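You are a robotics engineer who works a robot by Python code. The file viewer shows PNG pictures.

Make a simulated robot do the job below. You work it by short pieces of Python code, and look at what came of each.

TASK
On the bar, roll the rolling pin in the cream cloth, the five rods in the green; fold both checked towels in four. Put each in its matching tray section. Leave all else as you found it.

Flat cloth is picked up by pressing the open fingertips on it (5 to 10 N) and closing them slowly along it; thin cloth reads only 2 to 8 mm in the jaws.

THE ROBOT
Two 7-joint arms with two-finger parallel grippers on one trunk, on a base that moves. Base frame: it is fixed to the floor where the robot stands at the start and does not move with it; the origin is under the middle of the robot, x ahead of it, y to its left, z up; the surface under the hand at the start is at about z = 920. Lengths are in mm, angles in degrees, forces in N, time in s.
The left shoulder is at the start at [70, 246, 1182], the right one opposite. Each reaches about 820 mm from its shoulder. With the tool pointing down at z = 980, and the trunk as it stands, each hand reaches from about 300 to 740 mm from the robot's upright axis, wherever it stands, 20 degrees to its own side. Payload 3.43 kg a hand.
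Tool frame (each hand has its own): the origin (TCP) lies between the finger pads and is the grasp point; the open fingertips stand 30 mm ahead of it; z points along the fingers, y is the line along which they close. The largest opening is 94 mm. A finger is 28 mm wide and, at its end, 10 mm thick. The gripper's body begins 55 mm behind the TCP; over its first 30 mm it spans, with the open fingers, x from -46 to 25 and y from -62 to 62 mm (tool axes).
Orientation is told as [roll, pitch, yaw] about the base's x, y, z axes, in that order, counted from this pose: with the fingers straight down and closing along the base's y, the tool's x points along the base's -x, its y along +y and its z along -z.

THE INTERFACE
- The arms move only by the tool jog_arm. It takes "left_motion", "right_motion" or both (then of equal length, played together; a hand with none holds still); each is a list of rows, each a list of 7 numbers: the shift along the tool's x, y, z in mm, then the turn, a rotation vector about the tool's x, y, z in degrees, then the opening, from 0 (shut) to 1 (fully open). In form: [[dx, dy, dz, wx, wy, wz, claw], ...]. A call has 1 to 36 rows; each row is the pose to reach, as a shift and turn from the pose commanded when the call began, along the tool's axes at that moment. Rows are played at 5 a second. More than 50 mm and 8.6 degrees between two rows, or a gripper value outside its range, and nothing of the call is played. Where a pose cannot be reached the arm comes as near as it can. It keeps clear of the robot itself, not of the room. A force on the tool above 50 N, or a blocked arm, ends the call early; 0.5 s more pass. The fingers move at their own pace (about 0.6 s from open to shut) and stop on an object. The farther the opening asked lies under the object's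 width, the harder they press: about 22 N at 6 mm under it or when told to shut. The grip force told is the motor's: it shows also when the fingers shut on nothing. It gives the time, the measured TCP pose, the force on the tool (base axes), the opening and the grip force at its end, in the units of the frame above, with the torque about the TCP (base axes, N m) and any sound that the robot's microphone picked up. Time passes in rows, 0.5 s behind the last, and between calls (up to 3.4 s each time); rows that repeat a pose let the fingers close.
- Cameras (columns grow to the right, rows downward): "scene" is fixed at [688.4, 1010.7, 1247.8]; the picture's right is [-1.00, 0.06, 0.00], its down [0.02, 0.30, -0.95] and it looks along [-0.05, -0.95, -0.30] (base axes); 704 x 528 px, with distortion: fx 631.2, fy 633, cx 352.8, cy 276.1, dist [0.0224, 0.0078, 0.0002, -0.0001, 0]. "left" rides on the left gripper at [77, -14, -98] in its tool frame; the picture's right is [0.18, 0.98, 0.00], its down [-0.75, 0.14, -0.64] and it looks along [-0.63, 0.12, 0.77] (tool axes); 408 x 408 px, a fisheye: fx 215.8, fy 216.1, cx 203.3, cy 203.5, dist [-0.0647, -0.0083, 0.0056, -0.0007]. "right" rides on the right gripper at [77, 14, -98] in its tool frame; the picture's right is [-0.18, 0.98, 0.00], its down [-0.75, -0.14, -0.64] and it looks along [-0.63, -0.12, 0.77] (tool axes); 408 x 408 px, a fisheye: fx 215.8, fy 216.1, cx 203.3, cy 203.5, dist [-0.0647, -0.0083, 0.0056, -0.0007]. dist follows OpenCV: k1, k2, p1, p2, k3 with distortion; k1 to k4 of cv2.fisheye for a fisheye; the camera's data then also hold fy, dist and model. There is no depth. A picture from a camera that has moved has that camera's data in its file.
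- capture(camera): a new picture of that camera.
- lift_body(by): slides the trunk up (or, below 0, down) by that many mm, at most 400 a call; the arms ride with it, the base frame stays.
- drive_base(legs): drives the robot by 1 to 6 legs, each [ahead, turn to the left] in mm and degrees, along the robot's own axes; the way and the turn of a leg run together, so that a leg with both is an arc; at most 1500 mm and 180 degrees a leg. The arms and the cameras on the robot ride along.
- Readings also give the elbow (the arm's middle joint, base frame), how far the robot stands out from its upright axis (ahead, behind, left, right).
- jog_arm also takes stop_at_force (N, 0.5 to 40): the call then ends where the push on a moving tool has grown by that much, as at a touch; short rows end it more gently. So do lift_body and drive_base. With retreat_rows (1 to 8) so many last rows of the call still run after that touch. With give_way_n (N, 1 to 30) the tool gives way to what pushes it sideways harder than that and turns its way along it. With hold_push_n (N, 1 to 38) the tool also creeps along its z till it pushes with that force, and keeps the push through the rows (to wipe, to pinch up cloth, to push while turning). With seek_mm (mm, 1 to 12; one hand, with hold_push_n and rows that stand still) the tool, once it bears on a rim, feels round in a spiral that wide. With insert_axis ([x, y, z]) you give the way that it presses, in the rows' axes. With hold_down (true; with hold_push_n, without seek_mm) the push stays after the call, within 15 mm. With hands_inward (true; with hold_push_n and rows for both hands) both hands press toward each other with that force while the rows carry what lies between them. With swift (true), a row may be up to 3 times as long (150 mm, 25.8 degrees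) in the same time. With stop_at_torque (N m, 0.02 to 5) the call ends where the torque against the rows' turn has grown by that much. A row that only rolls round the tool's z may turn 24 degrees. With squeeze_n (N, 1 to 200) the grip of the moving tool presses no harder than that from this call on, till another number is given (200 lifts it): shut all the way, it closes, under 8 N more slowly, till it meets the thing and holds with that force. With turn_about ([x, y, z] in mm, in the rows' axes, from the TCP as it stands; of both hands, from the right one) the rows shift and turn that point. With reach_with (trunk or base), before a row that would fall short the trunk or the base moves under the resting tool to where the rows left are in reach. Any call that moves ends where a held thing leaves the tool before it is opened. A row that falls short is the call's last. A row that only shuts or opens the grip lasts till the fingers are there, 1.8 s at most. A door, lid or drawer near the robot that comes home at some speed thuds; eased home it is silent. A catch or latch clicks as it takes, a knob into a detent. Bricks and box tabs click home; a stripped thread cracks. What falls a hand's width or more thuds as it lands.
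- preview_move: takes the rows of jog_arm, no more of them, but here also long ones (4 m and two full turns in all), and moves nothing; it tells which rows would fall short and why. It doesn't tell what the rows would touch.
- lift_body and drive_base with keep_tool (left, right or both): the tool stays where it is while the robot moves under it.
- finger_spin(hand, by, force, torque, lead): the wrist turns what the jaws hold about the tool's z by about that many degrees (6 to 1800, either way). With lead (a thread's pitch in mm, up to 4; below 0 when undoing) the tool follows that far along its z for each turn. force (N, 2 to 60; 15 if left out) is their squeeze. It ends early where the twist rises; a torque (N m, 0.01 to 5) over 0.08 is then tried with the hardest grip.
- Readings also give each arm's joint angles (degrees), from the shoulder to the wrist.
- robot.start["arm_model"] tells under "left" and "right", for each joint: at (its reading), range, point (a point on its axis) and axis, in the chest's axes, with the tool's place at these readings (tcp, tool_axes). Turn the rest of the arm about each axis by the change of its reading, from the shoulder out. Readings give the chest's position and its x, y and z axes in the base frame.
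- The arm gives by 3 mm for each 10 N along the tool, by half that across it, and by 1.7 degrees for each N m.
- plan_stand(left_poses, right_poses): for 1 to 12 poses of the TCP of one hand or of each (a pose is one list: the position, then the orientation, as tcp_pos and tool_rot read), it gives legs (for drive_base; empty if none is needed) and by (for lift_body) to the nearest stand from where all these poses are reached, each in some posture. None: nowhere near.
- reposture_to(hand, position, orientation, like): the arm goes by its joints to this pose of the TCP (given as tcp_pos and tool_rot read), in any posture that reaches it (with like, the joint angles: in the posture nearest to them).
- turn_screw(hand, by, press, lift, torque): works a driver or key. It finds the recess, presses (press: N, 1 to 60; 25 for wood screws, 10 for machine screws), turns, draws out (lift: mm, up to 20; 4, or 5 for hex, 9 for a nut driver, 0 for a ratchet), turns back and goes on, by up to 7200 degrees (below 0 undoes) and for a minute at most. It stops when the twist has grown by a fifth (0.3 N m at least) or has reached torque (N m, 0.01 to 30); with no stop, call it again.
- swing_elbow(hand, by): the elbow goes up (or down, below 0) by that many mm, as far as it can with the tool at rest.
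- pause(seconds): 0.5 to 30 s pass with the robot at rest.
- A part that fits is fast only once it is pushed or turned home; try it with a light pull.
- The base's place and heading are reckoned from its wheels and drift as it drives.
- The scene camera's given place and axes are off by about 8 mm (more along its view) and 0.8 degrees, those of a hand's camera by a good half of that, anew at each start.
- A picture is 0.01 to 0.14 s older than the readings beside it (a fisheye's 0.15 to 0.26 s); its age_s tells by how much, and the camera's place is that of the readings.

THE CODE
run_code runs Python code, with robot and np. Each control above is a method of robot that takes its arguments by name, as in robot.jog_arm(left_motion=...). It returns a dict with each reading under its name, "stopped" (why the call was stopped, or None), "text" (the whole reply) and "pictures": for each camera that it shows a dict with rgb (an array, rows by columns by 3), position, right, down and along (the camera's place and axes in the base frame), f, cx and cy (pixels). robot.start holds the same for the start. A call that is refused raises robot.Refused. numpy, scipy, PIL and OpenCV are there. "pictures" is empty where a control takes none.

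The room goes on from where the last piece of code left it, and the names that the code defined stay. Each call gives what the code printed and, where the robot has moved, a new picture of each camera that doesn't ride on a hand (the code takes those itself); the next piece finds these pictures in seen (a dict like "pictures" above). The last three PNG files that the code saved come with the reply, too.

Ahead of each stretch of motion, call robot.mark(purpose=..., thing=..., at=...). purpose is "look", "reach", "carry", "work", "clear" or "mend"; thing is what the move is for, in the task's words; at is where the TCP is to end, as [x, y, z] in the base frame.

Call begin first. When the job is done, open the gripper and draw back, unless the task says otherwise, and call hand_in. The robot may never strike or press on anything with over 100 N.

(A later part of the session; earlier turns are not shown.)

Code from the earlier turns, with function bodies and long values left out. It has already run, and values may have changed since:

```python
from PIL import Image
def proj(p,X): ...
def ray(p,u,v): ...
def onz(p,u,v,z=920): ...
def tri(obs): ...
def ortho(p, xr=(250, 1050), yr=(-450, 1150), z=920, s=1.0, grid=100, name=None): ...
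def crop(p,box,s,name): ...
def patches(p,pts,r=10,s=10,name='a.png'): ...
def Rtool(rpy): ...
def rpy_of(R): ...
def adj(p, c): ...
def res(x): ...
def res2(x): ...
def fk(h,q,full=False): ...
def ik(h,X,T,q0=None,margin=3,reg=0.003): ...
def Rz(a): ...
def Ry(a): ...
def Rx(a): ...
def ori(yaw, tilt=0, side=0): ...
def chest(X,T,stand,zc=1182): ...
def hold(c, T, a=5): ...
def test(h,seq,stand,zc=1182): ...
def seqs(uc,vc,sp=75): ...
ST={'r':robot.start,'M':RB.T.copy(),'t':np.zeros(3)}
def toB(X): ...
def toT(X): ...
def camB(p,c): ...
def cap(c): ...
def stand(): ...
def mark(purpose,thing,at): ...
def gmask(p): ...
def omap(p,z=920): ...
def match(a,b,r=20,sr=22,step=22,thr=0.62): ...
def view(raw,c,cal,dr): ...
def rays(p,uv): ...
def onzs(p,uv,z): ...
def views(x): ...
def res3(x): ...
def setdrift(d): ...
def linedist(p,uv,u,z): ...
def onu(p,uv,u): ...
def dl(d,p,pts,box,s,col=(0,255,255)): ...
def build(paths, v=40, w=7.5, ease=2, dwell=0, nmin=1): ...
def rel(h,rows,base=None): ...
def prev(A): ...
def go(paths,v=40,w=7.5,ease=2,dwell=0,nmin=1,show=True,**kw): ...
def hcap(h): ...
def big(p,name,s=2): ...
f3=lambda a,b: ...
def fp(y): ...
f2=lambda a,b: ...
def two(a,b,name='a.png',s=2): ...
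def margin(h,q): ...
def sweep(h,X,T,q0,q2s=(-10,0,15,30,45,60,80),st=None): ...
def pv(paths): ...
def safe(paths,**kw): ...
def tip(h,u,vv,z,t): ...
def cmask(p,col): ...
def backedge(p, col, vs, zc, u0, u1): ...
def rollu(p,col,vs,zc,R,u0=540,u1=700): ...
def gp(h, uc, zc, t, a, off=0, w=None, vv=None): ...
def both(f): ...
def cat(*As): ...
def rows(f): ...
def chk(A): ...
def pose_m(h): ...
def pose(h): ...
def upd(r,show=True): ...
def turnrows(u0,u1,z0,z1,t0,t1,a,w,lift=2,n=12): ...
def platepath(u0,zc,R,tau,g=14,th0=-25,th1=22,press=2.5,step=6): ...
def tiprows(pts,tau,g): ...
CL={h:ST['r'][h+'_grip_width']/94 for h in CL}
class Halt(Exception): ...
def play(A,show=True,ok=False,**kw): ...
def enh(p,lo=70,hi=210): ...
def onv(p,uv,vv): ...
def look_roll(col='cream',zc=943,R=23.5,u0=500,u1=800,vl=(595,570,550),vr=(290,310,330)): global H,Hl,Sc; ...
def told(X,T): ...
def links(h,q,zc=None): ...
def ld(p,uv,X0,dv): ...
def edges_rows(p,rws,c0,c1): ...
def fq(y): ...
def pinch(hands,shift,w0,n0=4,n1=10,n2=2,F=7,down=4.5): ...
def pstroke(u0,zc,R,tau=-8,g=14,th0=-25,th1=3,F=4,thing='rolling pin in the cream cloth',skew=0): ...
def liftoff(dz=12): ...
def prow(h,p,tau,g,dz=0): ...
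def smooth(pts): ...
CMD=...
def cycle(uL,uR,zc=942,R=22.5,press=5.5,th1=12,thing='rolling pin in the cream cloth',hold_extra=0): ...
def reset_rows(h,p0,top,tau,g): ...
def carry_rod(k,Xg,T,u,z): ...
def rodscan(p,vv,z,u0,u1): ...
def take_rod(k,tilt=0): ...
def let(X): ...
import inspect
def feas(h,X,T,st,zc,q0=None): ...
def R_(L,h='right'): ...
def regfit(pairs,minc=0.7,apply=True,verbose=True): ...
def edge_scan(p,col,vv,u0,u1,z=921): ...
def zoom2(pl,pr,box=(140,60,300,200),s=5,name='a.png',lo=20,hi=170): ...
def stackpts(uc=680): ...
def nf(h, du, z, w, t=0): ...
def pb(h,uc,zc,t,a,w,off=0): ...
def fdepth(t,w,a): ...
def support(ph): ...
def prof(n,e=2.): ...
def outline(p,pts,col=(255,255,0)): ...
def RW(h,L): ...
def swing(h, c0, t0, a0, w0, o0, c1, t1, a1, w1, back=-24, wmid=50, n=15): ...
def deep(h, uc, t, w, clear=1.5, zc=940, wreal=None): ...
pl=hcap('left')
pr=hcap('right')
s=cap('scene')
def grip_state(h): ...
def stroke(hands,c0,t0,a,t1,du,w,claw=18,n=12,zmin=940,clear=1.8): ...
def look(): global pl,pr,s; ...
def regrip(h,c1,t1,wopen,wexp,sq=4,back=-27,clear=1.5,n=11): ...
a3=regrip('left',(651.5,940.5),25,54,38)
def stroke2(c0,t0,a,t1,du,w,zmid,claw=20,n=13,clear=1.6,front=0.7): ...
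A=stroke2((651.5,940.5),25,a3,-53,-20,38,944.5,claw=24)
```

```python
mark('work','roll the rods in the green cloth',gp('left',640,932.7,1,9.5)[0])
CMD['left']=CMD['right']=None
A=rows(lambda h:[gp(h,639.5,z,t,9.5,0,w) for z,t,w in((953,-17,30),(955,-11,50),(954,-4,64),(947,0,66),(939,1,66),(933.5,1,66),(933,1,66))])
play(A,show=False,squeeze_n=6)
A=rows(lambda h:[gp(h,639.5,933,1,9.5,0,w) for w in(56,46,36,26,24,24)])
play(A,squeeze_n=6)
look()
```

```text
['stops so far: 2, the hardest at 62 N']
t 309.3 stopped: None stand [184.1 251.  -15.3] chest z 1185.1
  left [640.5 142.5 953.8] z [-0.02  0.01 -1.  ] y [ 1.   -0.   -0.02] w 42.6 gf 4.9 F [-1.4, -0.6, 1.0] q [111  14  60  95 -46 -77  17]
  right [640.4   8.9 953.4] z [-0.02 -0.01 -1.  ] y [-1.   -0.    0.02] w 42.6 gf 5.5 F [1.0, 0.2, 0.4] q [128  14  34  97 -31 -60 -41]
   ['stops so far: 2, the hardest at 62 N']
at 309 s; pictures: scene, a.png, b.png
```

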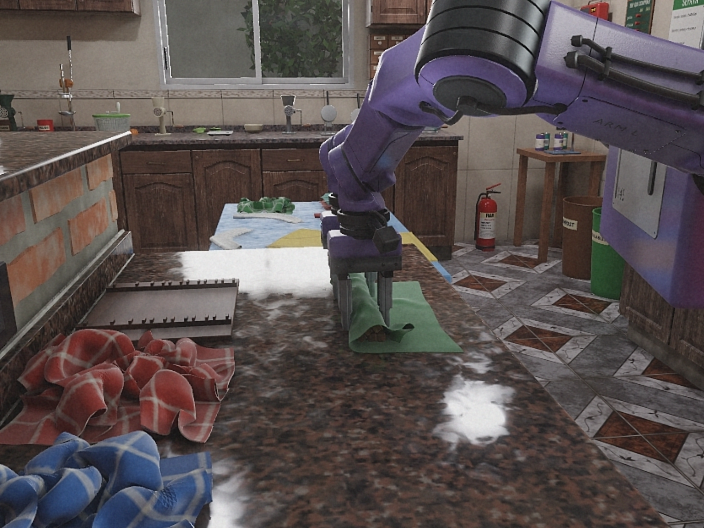

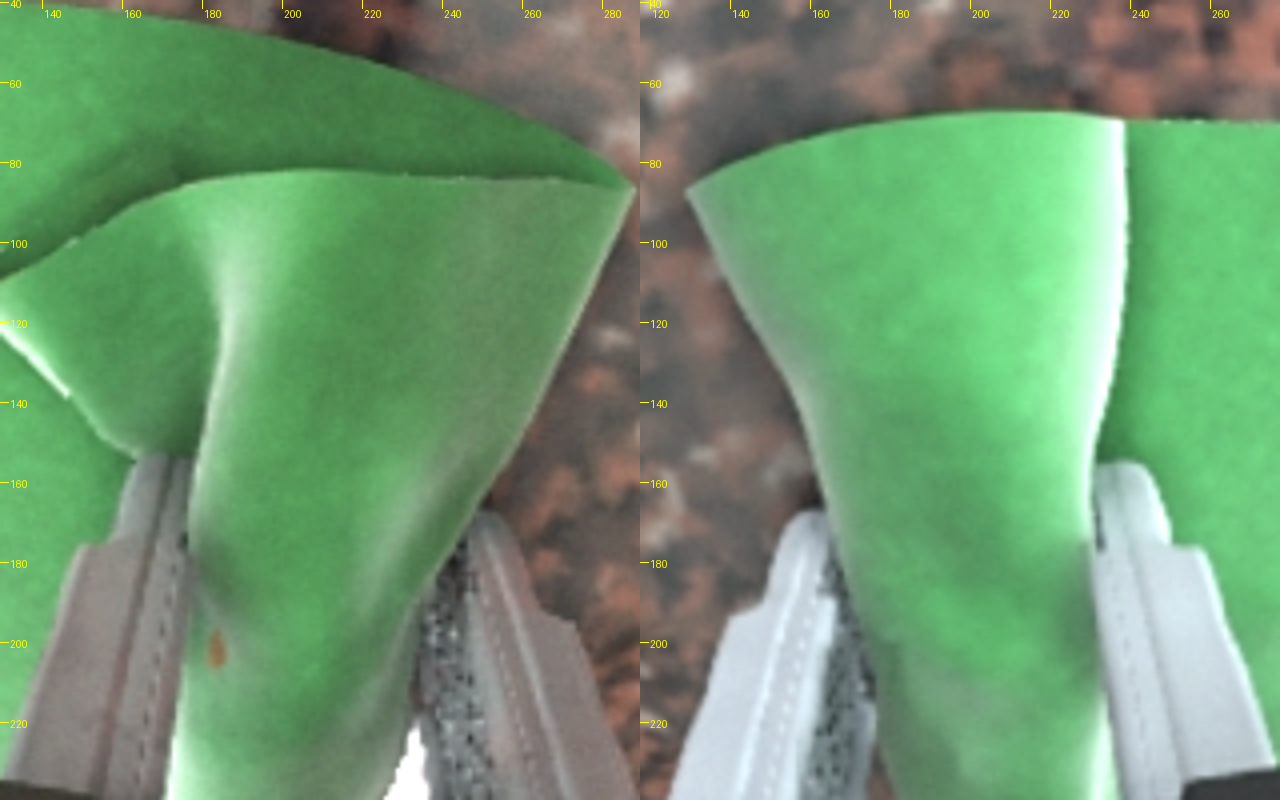

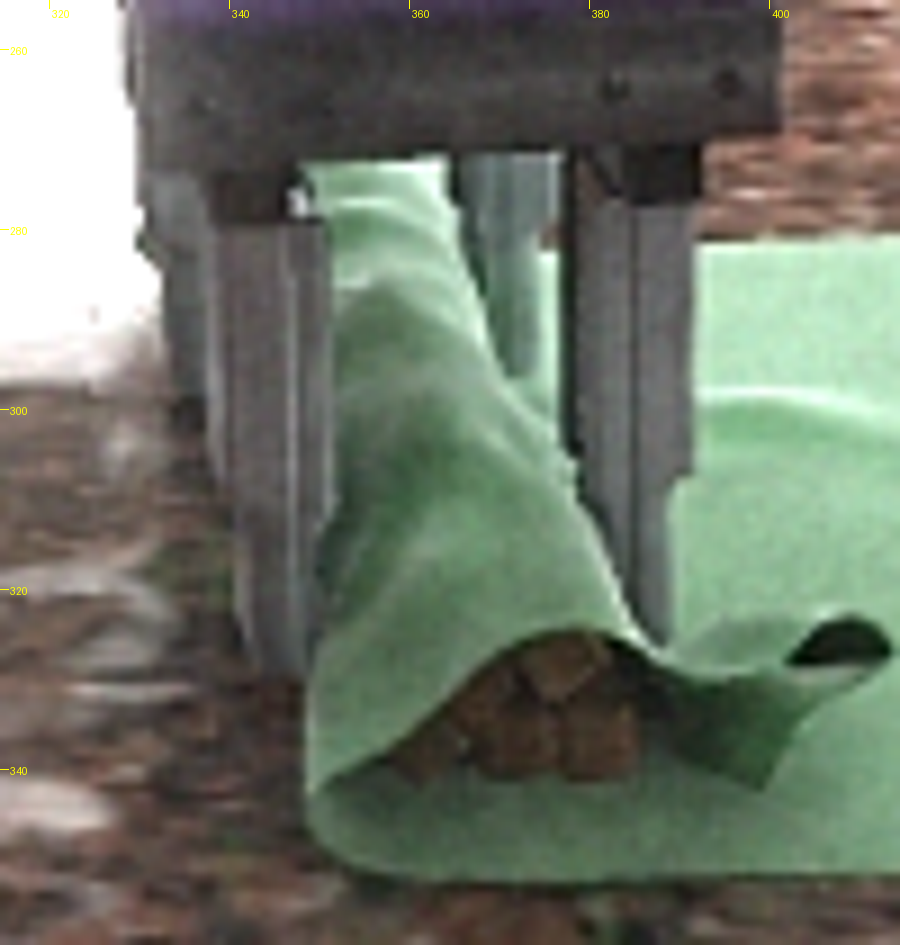

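```python
CMD['left']=CMD['right']=None
A=stroke2((640,933),1,9.5,-53,-6,42,933,claw=24,n=10,front=1)
mark('work','roll the rods in the green cloth',A['left'][-1][0])
if chk(A): play(A,squeeze_n=6)
look()
```

```text
t 312.7 stopped: None stand [184.1 251.  -15.3] chest z 1185.1
  left [617.4 144.2 965.3] z [ 0.8 -0.  -0.6] y [0.6 0.  0.8] w 37.8 gf 4.8 F [-5.3, 0.6, -2.6] q [131 -12  47 118 -88 -82  81]
  right [617.1   9.8 965.7] z [ 0.8  0.  -0.6] y [-0.6  0.  -0.8] w 37.8 gf 4.5 F [0.4, -1.4, -1.1] q [ 146  -10   15  135  -10   50 -104]
   ['stops so far: 2, the hardest at 62 N']
at 313 s; pictures: scene, a.png, b.png
```

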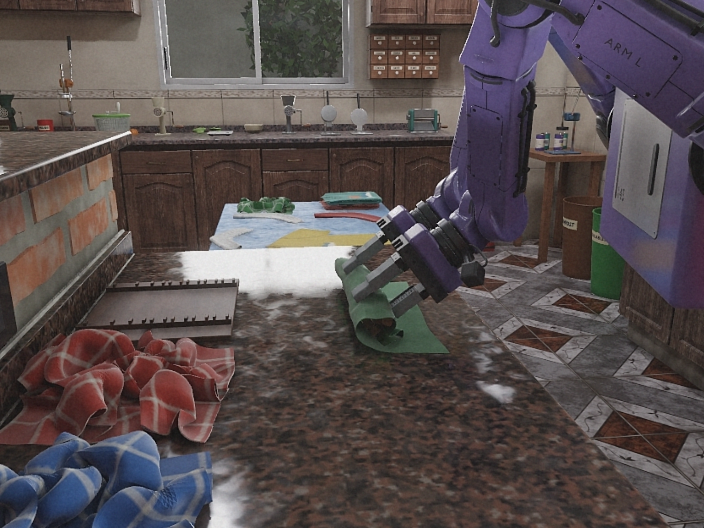

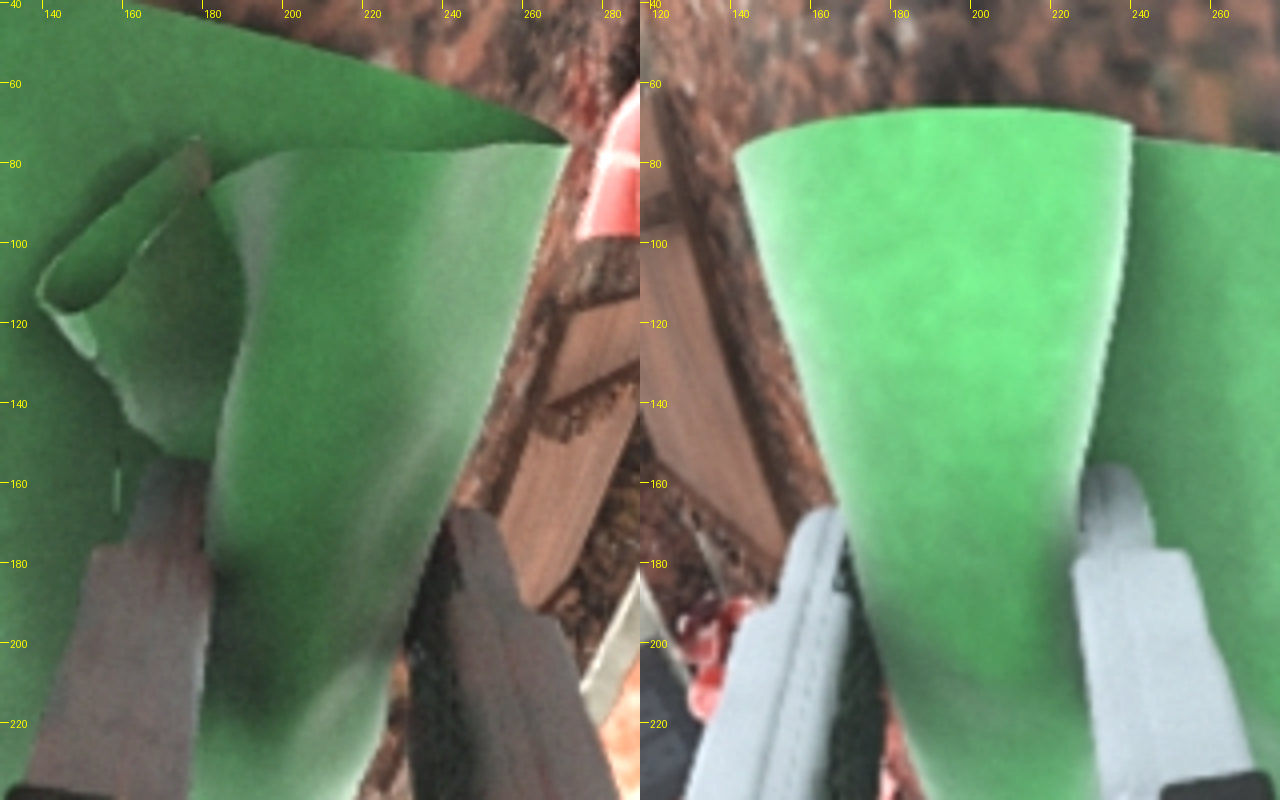

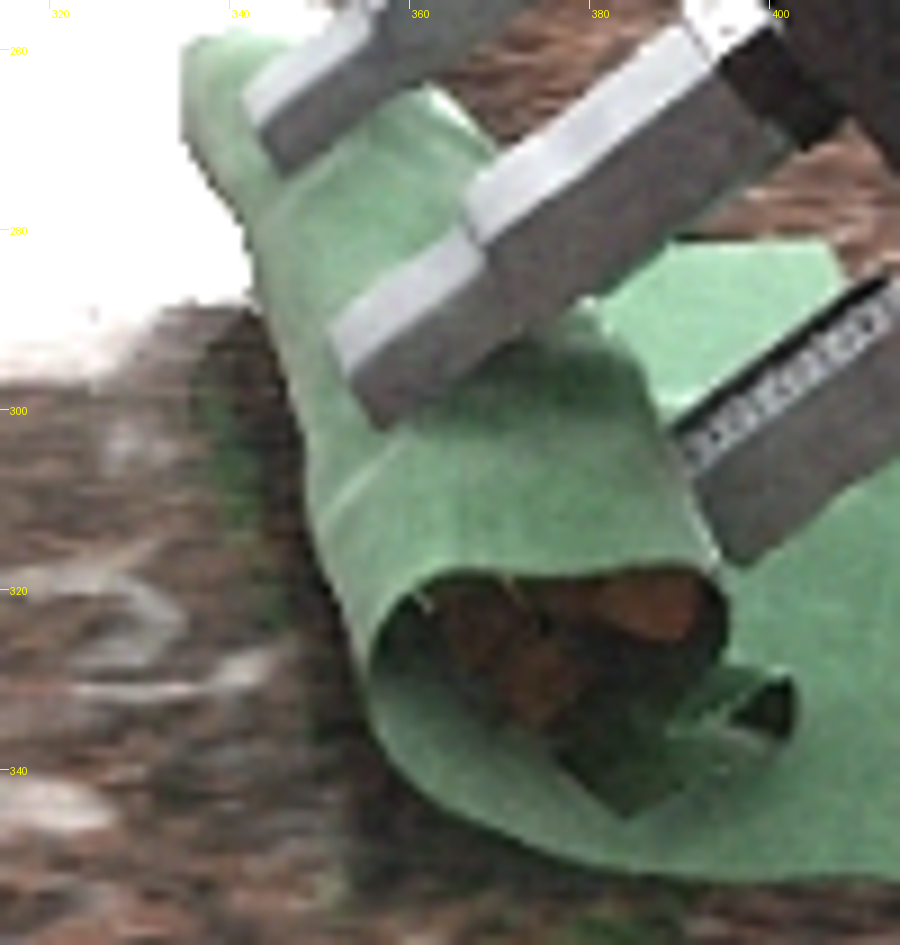

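```python
print([np.round(onv(s,px,200),1) for px in((367,324),(374,331),(361,318),(387,321))])
a4=regrip('right',(637,941),10,64,30,sq=6,back=-34,n=9)
look()
```

```text
[array([646.3, 200. , 948.5]), array([637. , 200. , 938.3]), array([654.2, 200. , 957.2]), array([619.9, 200. , 951.3])]
t 319.3 stopped: None stand [184.1 251.  -15.3] chest z 1184.8
  left [617.4 143.5 965.1] z [ 0.8 -0.  -0.6] y [0.6 0.  0.8] w 37.8 gf 5.0 F [-4.3, 1.1, -2.2] q [131 -12  47 118 -88 -82  82]
  right [639.7   8.7 956.7] z [-0.17 -0.   -0.99] y [-0.99 -0.    0.17] w 34.2 gf 4.6 F [-0.5, 0.8, 1.1] q [135 -11  12  90  16 -63 -71]
   ['stops so far: 2, the hardest at 62 N']
at 319 s; pictures: scene, a.png, b.png
```

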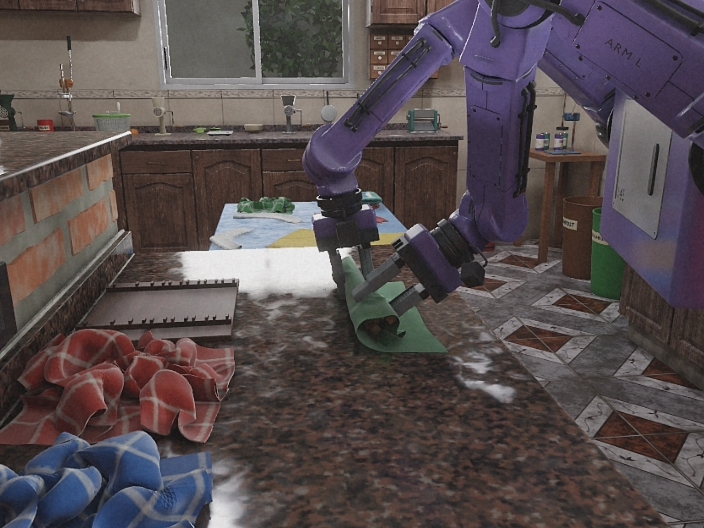

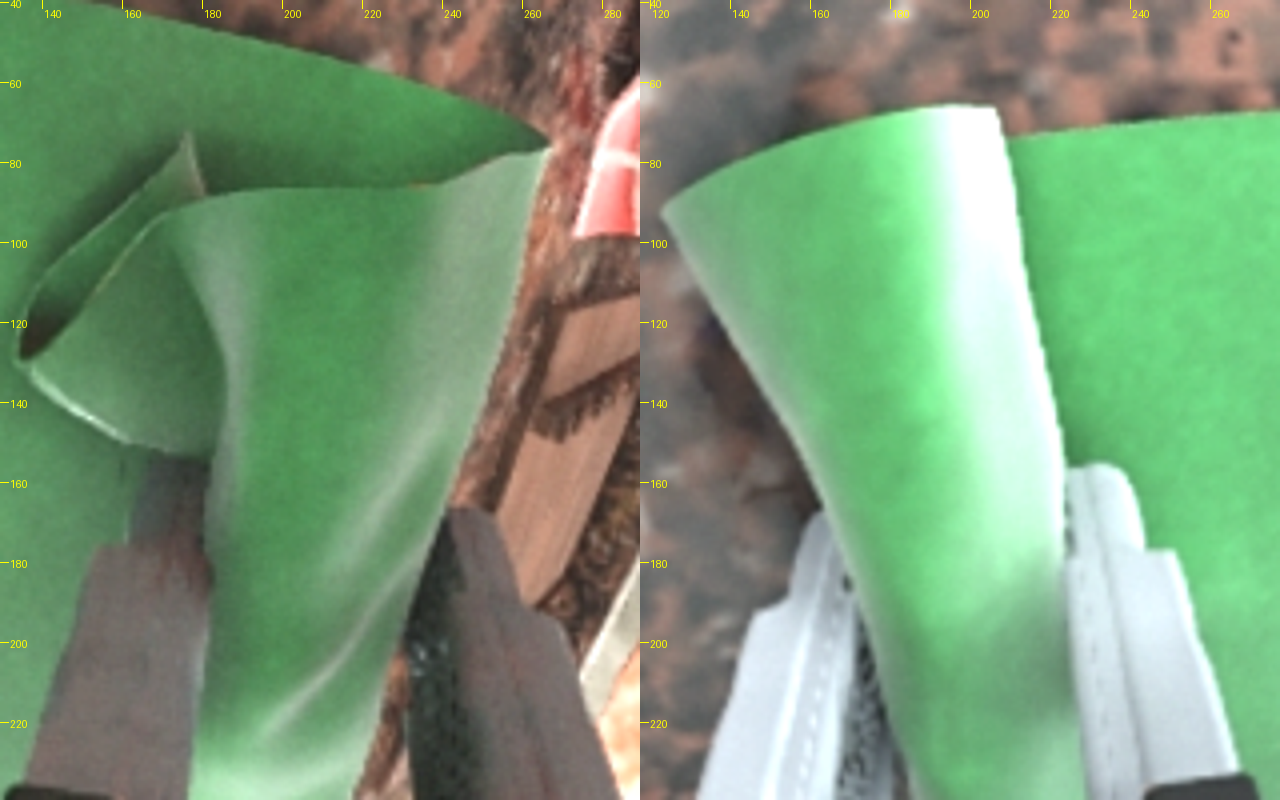

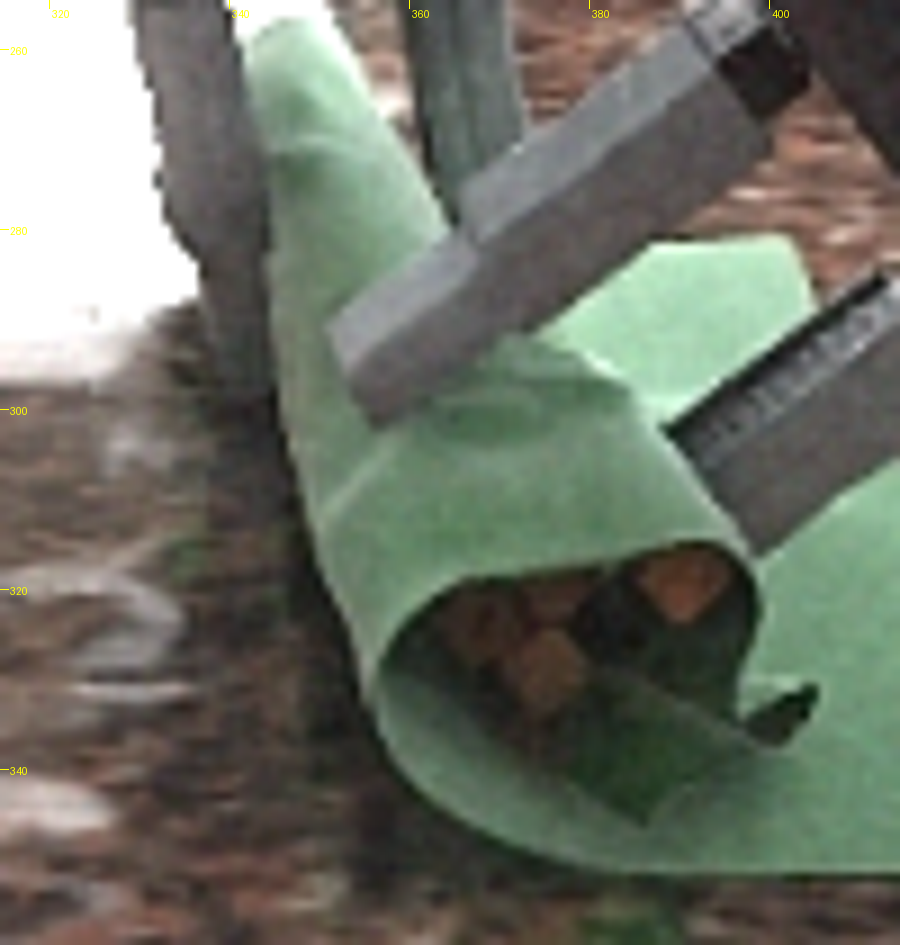

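```python
a4=regrip('left',(636,941),10,68,30,sq=6,back=-36,n=9); print(a4)
look()
```

```text
t 326.4 stopped: None stand [184.1 251.  -15.3] chest z 1185.1
  left [638.7 143.  956.9] z [-0.17  0.   -0.99] y [ 0.99  0.   -0.17] w 29.4 gf 5.5 F [-0.3, -1.2, 2.0] q [107  16  63  90 -38 -84  12]
  right [639.3   8.8 956.8] z [-0.17 -0.   -0.99] y [-0.99 -0.    0.17] w 30.4 gf 5.0 F [0.1, 0.6, 1.3] q [135 -11  12  90  16 -63 -71]
   ['stops so far: 2, the hardest at 62 N']
14.200890821466194
at 326 s; pictures: scene, a.png, b.png
```

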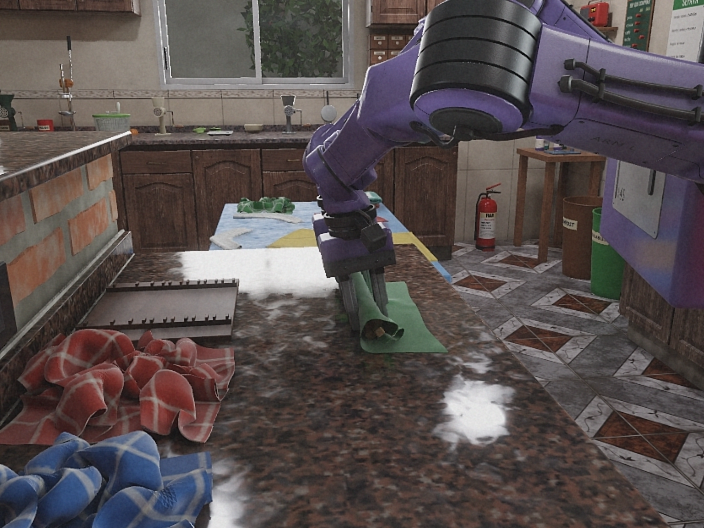

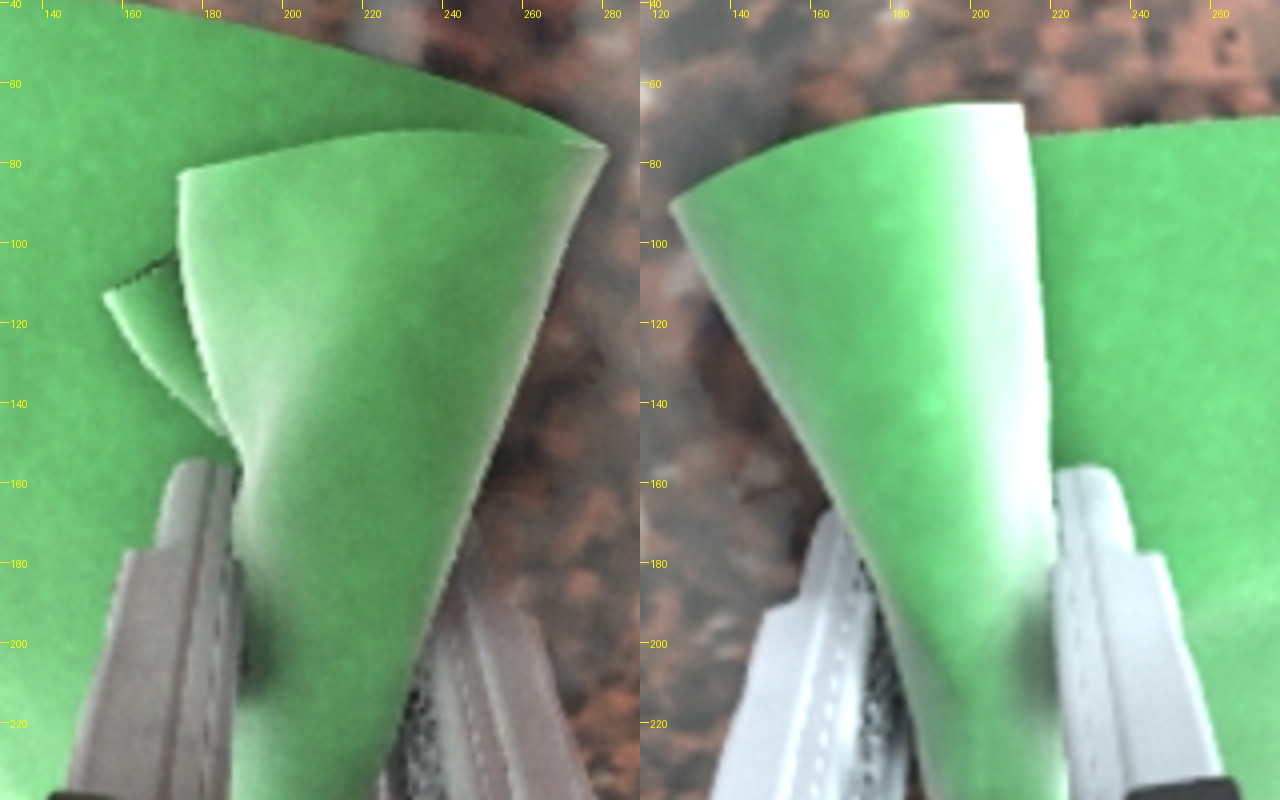

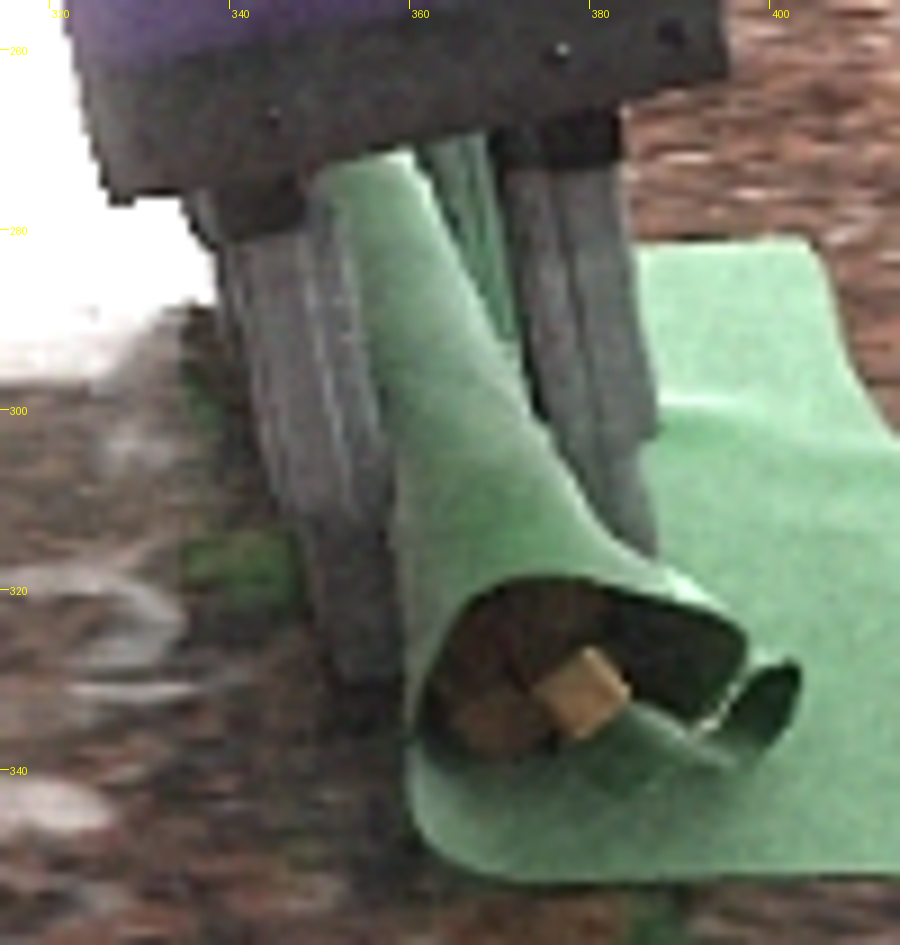

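```python
CMD['left']=CMD['right']=None
A=stroke2((636.5,941),10,a4,-55,-2,30,941.5,claw=16,n=11,front=1)
mark('work','roll the rods in the green cloth',A['left'][-1][0])
if chk(A): play(A,squeeze_n=6)
look()
print('near edge',[np.round(onz(s,a,b,921)) for a,b in()])
```

```text
t 329.1 stopped: None stand [184.1 251.  -15.3] chest z 1185.3
  left [621.4 143.  960.8] z [ 0.82 -0.   -0.57] y [ 0.57 -0.    0.82] w 29.0 gf 3.9 F [-5.3, 1.5, -2.0] q [128 -12  47 117 -89 -86  83]
  right [622.3   9.  960.1] z [ 0.82 -0.   -0.57] y [-0.57  0.   -0.82] w 29.6 gf 5.6 F [0.5, -1.5, -0.6] q [ 144  -11   14  134  -12   55 -105]
   ['stops so far: 2, the hardest at 62 N']
near edge []
at 329 s; pictures: scene, a.png, b.png
```

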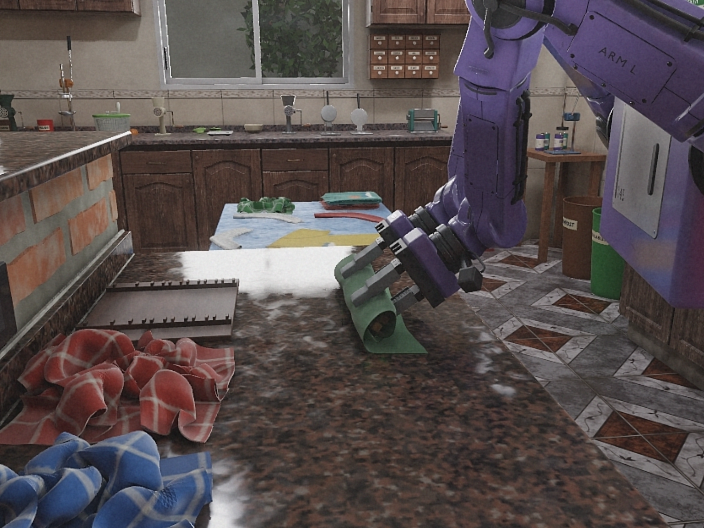

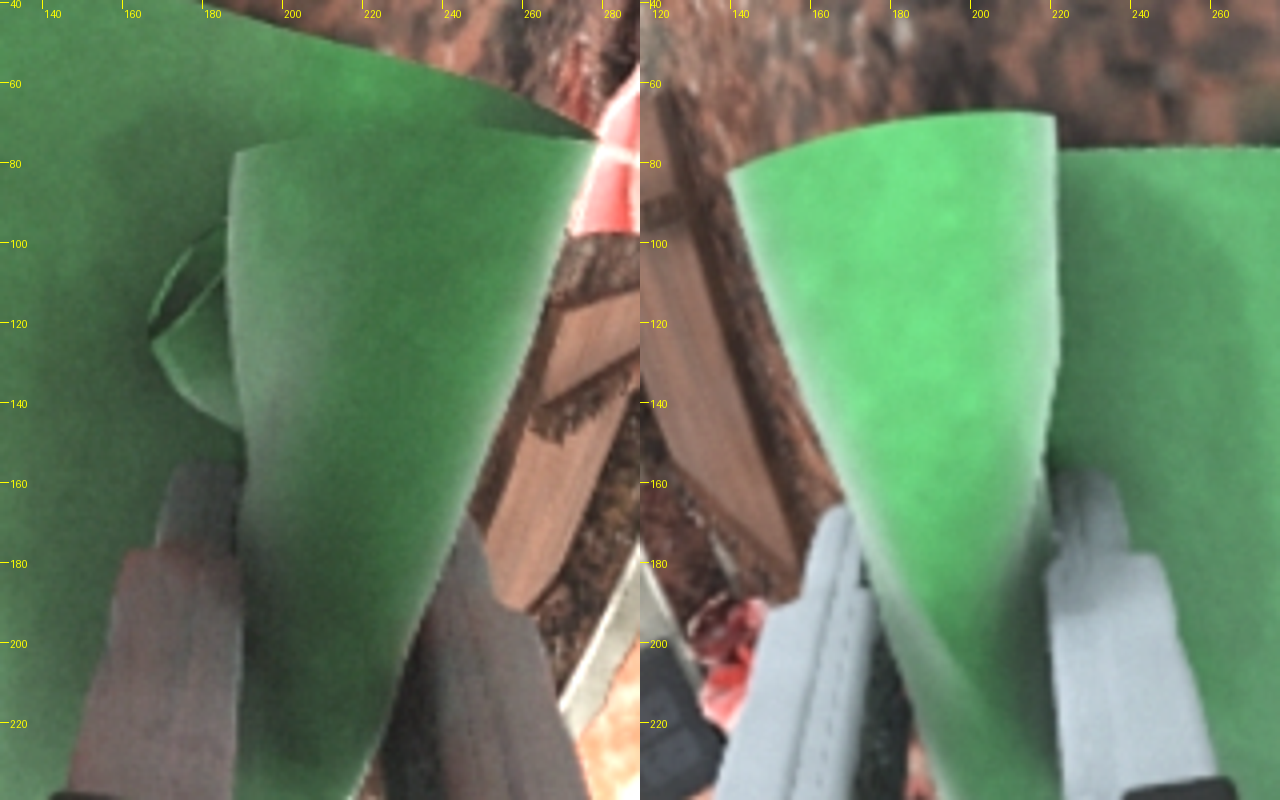

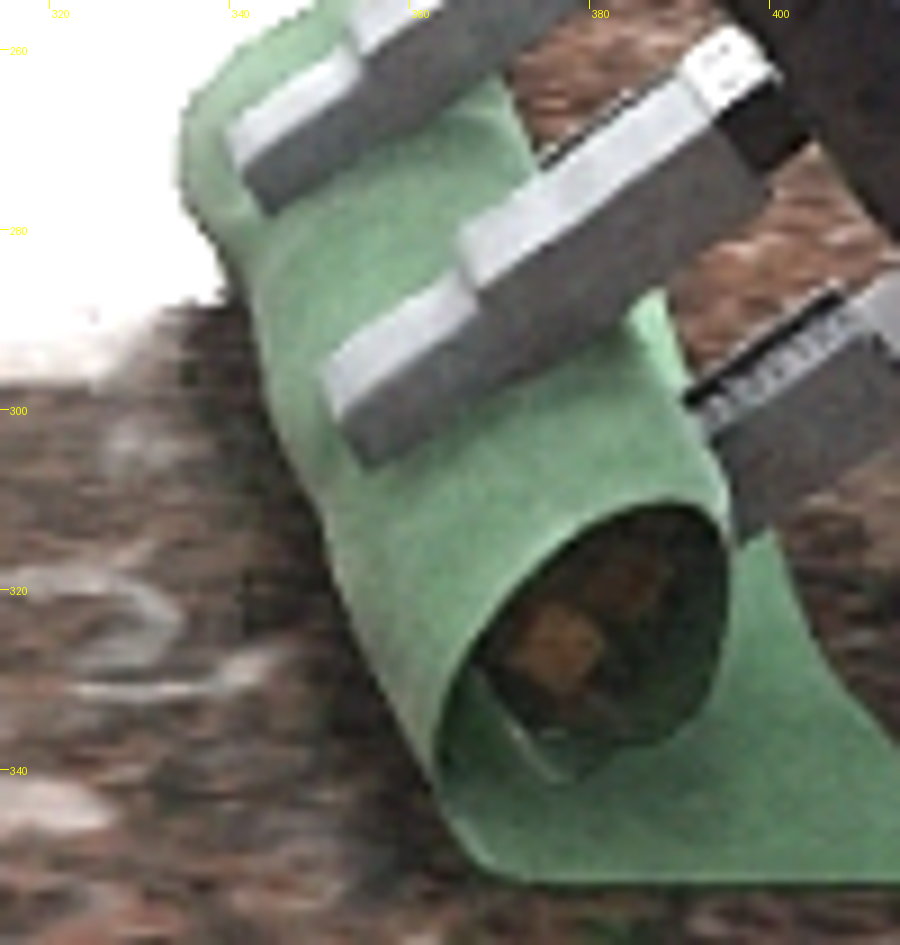

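```python
def release_rows(h,c1,t1,w1,aend,back=-32,n=9):
    X,T=pose_m(h); CMD[h]=None; w=ST['r'][h+'_grip_width']
    t0=np.degrees(np.arctan2(-T[0,2],-T[2,2])); tipc=X+30*T[:,2]; zt=ori(90,t0)[:,2]
    a0=float((tipc-np.array([c1[0],tipc[1],946]))@zt); c0=tipc-a0*zt; c0=(c0[0],c0[2])
    A0=RW(h,[gp(h,c0[0],c0[1],t0,a0,o_,w_) for w_,o_ in((CL[h]*94,1),(w+8,3.2))])
    A1=swing(h,c0,t0,a0,w+10,4.5,c1,t1,aend,w1,back=back,wmid=w1,n=n)
    A1[h]=A1[h][:-3]
    return cat(A0,A1)
A={}
for h in('left','right'): A.update(release_rows(h,(636,940),1,64,0,back=-34))
mark('work','roll the rods in the green cloth',A['left'][-1][0])
if chk(A): play(A,squeeze_n=6)
look()
for z in(930,): print('R',[np.round(onz(pr,*px,z)) for px in()])
```

```text
t 332.4 stopped: None stand [184.1 251.  -15.3] chest z 1185.7
  left [637.  142.9 993.2] z [-0.02 -0.   -1.  ] y [ 1.    0.   -0.02] w 64.0 gf 0.0 F [-0.8, -1.0, 0.8] q [113  17  64  96 -43 -83  20]
  right [636.7   9.2 994.1] z [-0.02 -0.01 -1.  ] y [-1.    0.    0.02] w 64.2 gf 0.1 F [-0.2, 0.1, -0.4] q [145 -11  13  99  16 -53 -76]
   ['stops so far: 2, the hardest at 62 N']
R []
at 332 s; pictures: scene, a.png, b.png
```

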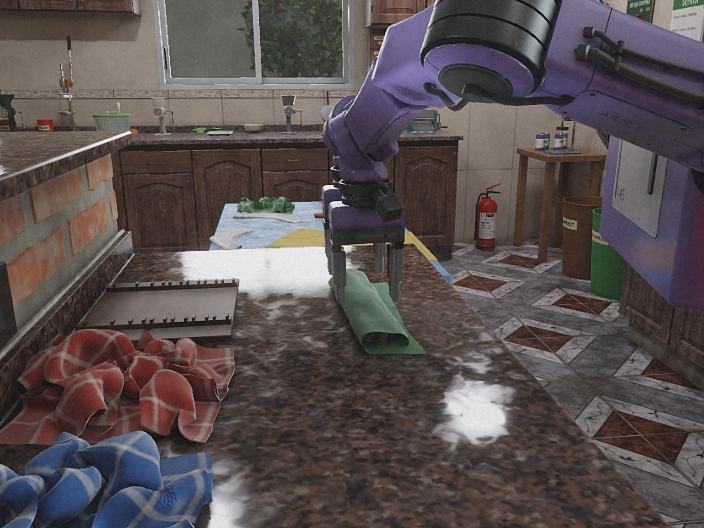

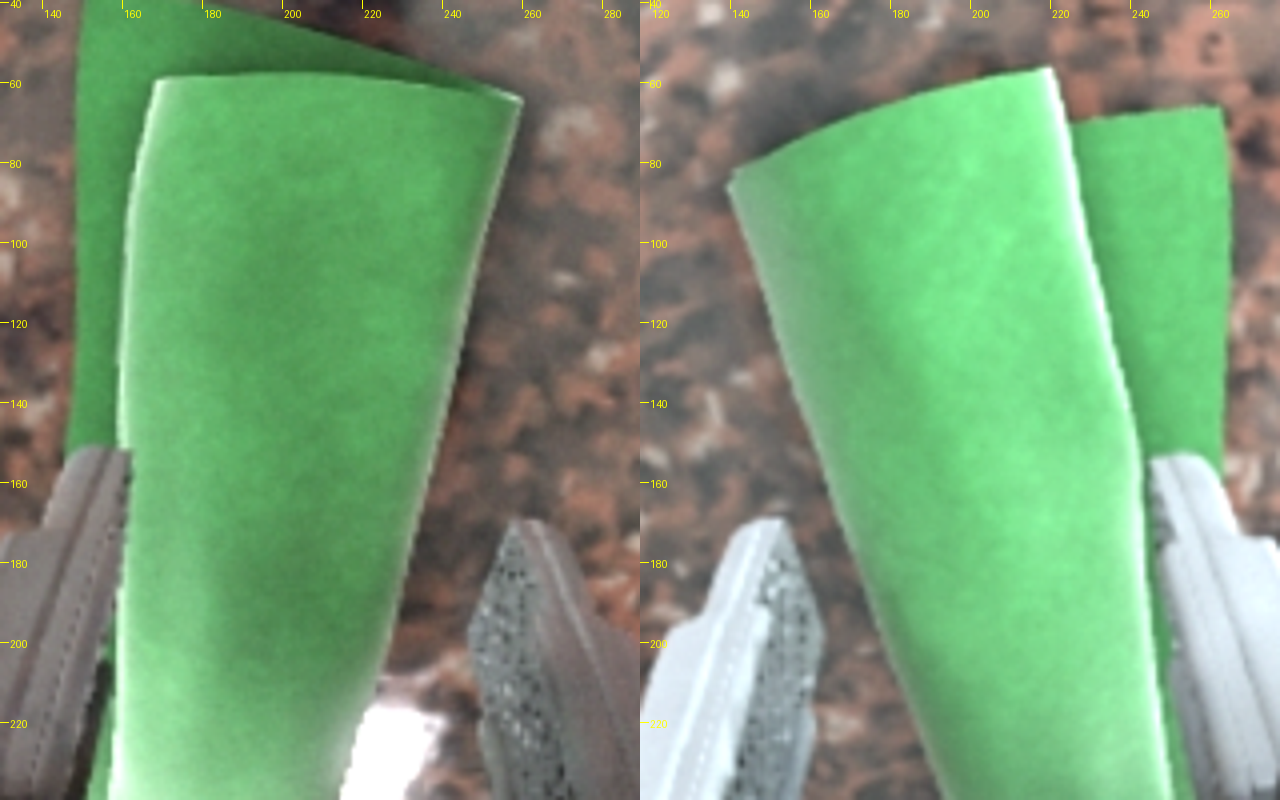

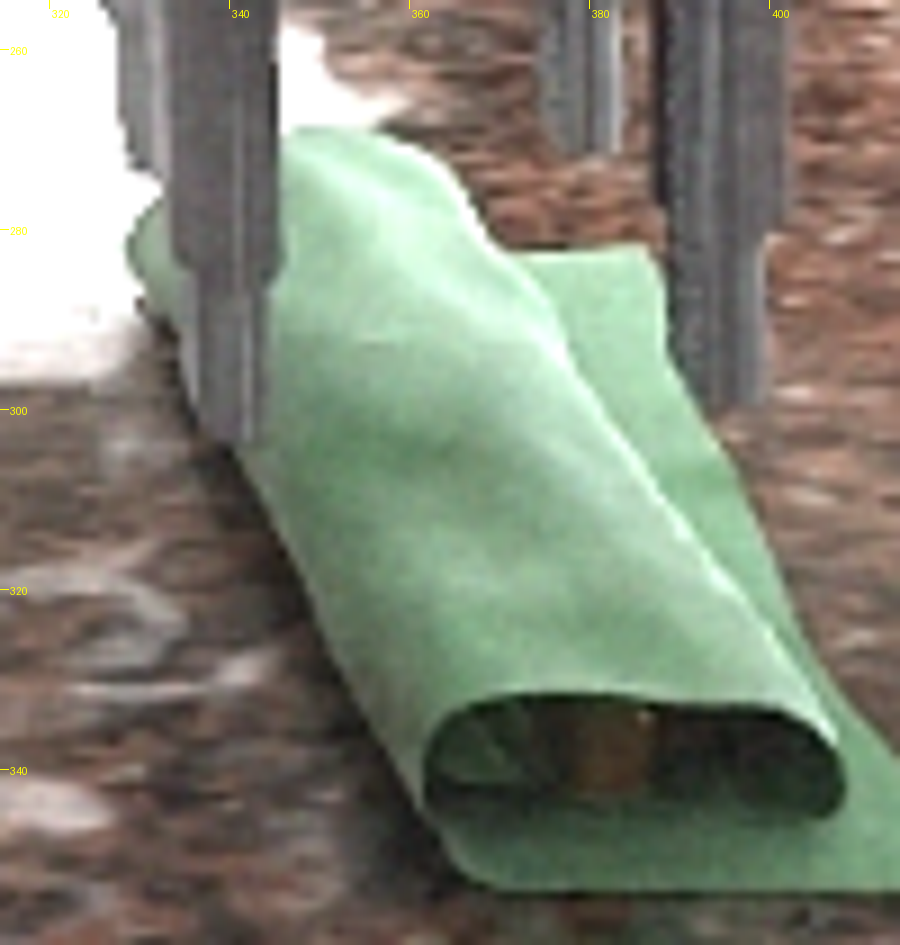

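```python
a=ortho(pl,(540,700),(60,260),z=930,s=4,grid=20); b=ortho(pr,(540,700),(-100,100),z=930,s=4,grid=20)
W=Image.new('RGB',(a.width+b.width,a.height)); W.paste(a,(0,0)); W.paste(b,(a.width,0)); W.save('a.png')
```

```text
at 332 s; pictures: a.png
```

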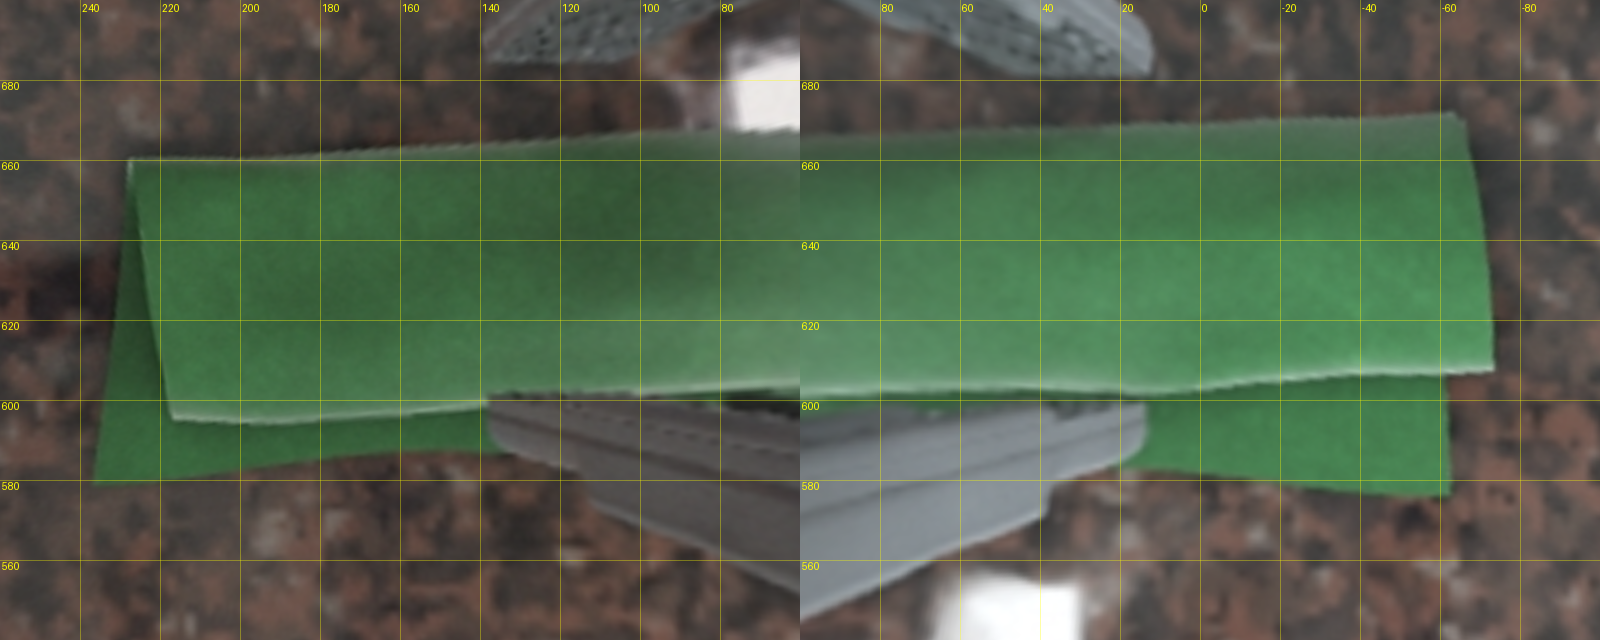

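```python
def simple_stroke(uc,wopen=76,du=0,t1=-55,c_next=636):
    CMD['left']=CMD['right']=None
    mark('work','roll the rods in the green cloth',gp('left',uc+du,952,t1,9.5)[0])
    A=rows(lambda h:[gp(h,uc,z,1,9.5,0,w) for z,w in((966,wopen),(952,wopen),(939,wopen),(933,wopen),(933,wopen-8),(933,56),(933,40),(933,26),(933,24),(933,24))])
    play(A,squeeze_n=6)
    w=(ST['r']['left_grip_width']+ST['r']['right_grip_width'])/2
    CMD['left']=CMD['right']=None
    if not 28<w<58: raise Halt('width')
    A=stroke2((uc,933),1,9.5,t1,du,w-2,933,claw=22,n=10,front=1)
    if not chk(A): raise Halt('preview')
    play(A,squeeze_n=6)
simple_stroke(634.5)
look()
```

```text
t 340.5 stopped: None stand [184.1 251.  -15.3] chest z 1185.8
  left [635.  142.7 953.9] z [-0.02 -0.   -1.  ] y [ 1.    0.   -0.02] w 51.0 gf 4.8 F [-1.3, -0.6, 1.9] q [109  16  63  96 -49 -80  20]
  right [635.    8.9 953.4] z [-0.02  0.   -1.  ] y [-1.   -0.    0.02] w 52.0 gf 3.6 F [0.9, -0.5, 1.2] q [140 -12  12  98  15 -48 -78]
   ['stops so far: 2, the hardest at 62 N']
t 343.0 stopped: stopped in row 8 (right hand): the held thing left the tool; the commanded pose is now the measured one stand [184.1 251.  -15.3] chest z 1185.4
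  left [620.4 143.1 968.4] z [ 0.68 -0.01 -0.73] y [0.73 0.   0.68] w 31.0 gf 0.1 F [-4.5, 0.9, -0.3] q [126  -1  52 117 -86 -80  68]
  right [620.5   9.1 968. ] z [ 0.68  0.01 -0.73] y [-0.73 -0.   -0.68] w 27.2 gf 0.1 F [0.0, -1.0, -0.3] q [150  -9  15 131  -5  29 -98]
   ['stops so far: 2, the hardest at 62 N']
Traceback (most recent call last):
  File "code127", line 12, in <module>
    simple_stroke(634.5)
    ~~~~~~~~~~~~~^^^^^^^
  File "code127", line 11, in simple_stroke
    play(A,squeeze_n=6)
    ~~~~^^^^^^^^^^^^^^^
  File "code40", line 9, in play
    raise Halt(r['stopped'] or 'fell short')
Halt: stopped in row 8 (right hand): the held thing left the tool; the commanded pose is now the measured one
at 343 s; pictures: scene
```

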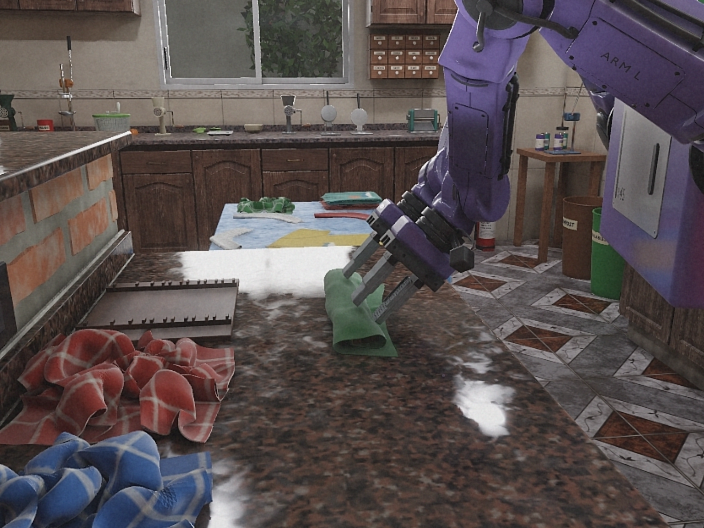

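```python
look()
def ortho2(ur,name='c.png',z=930):
    a=ortho(pl,ur,(60,260),z=z,s=4,grid=20); b=ortho(pr,ur,(-100,100),z=z,s=4,grid=20)
    W=Image.new('RGB',(a.width+b.width,a.height)); W.paste(a,(0,0)); W.paste(b,(a.width,0)); W.save(name)
ortho2((580,740))
```

```text
at 343 s; pictures: a.png, b.png, c.png
```

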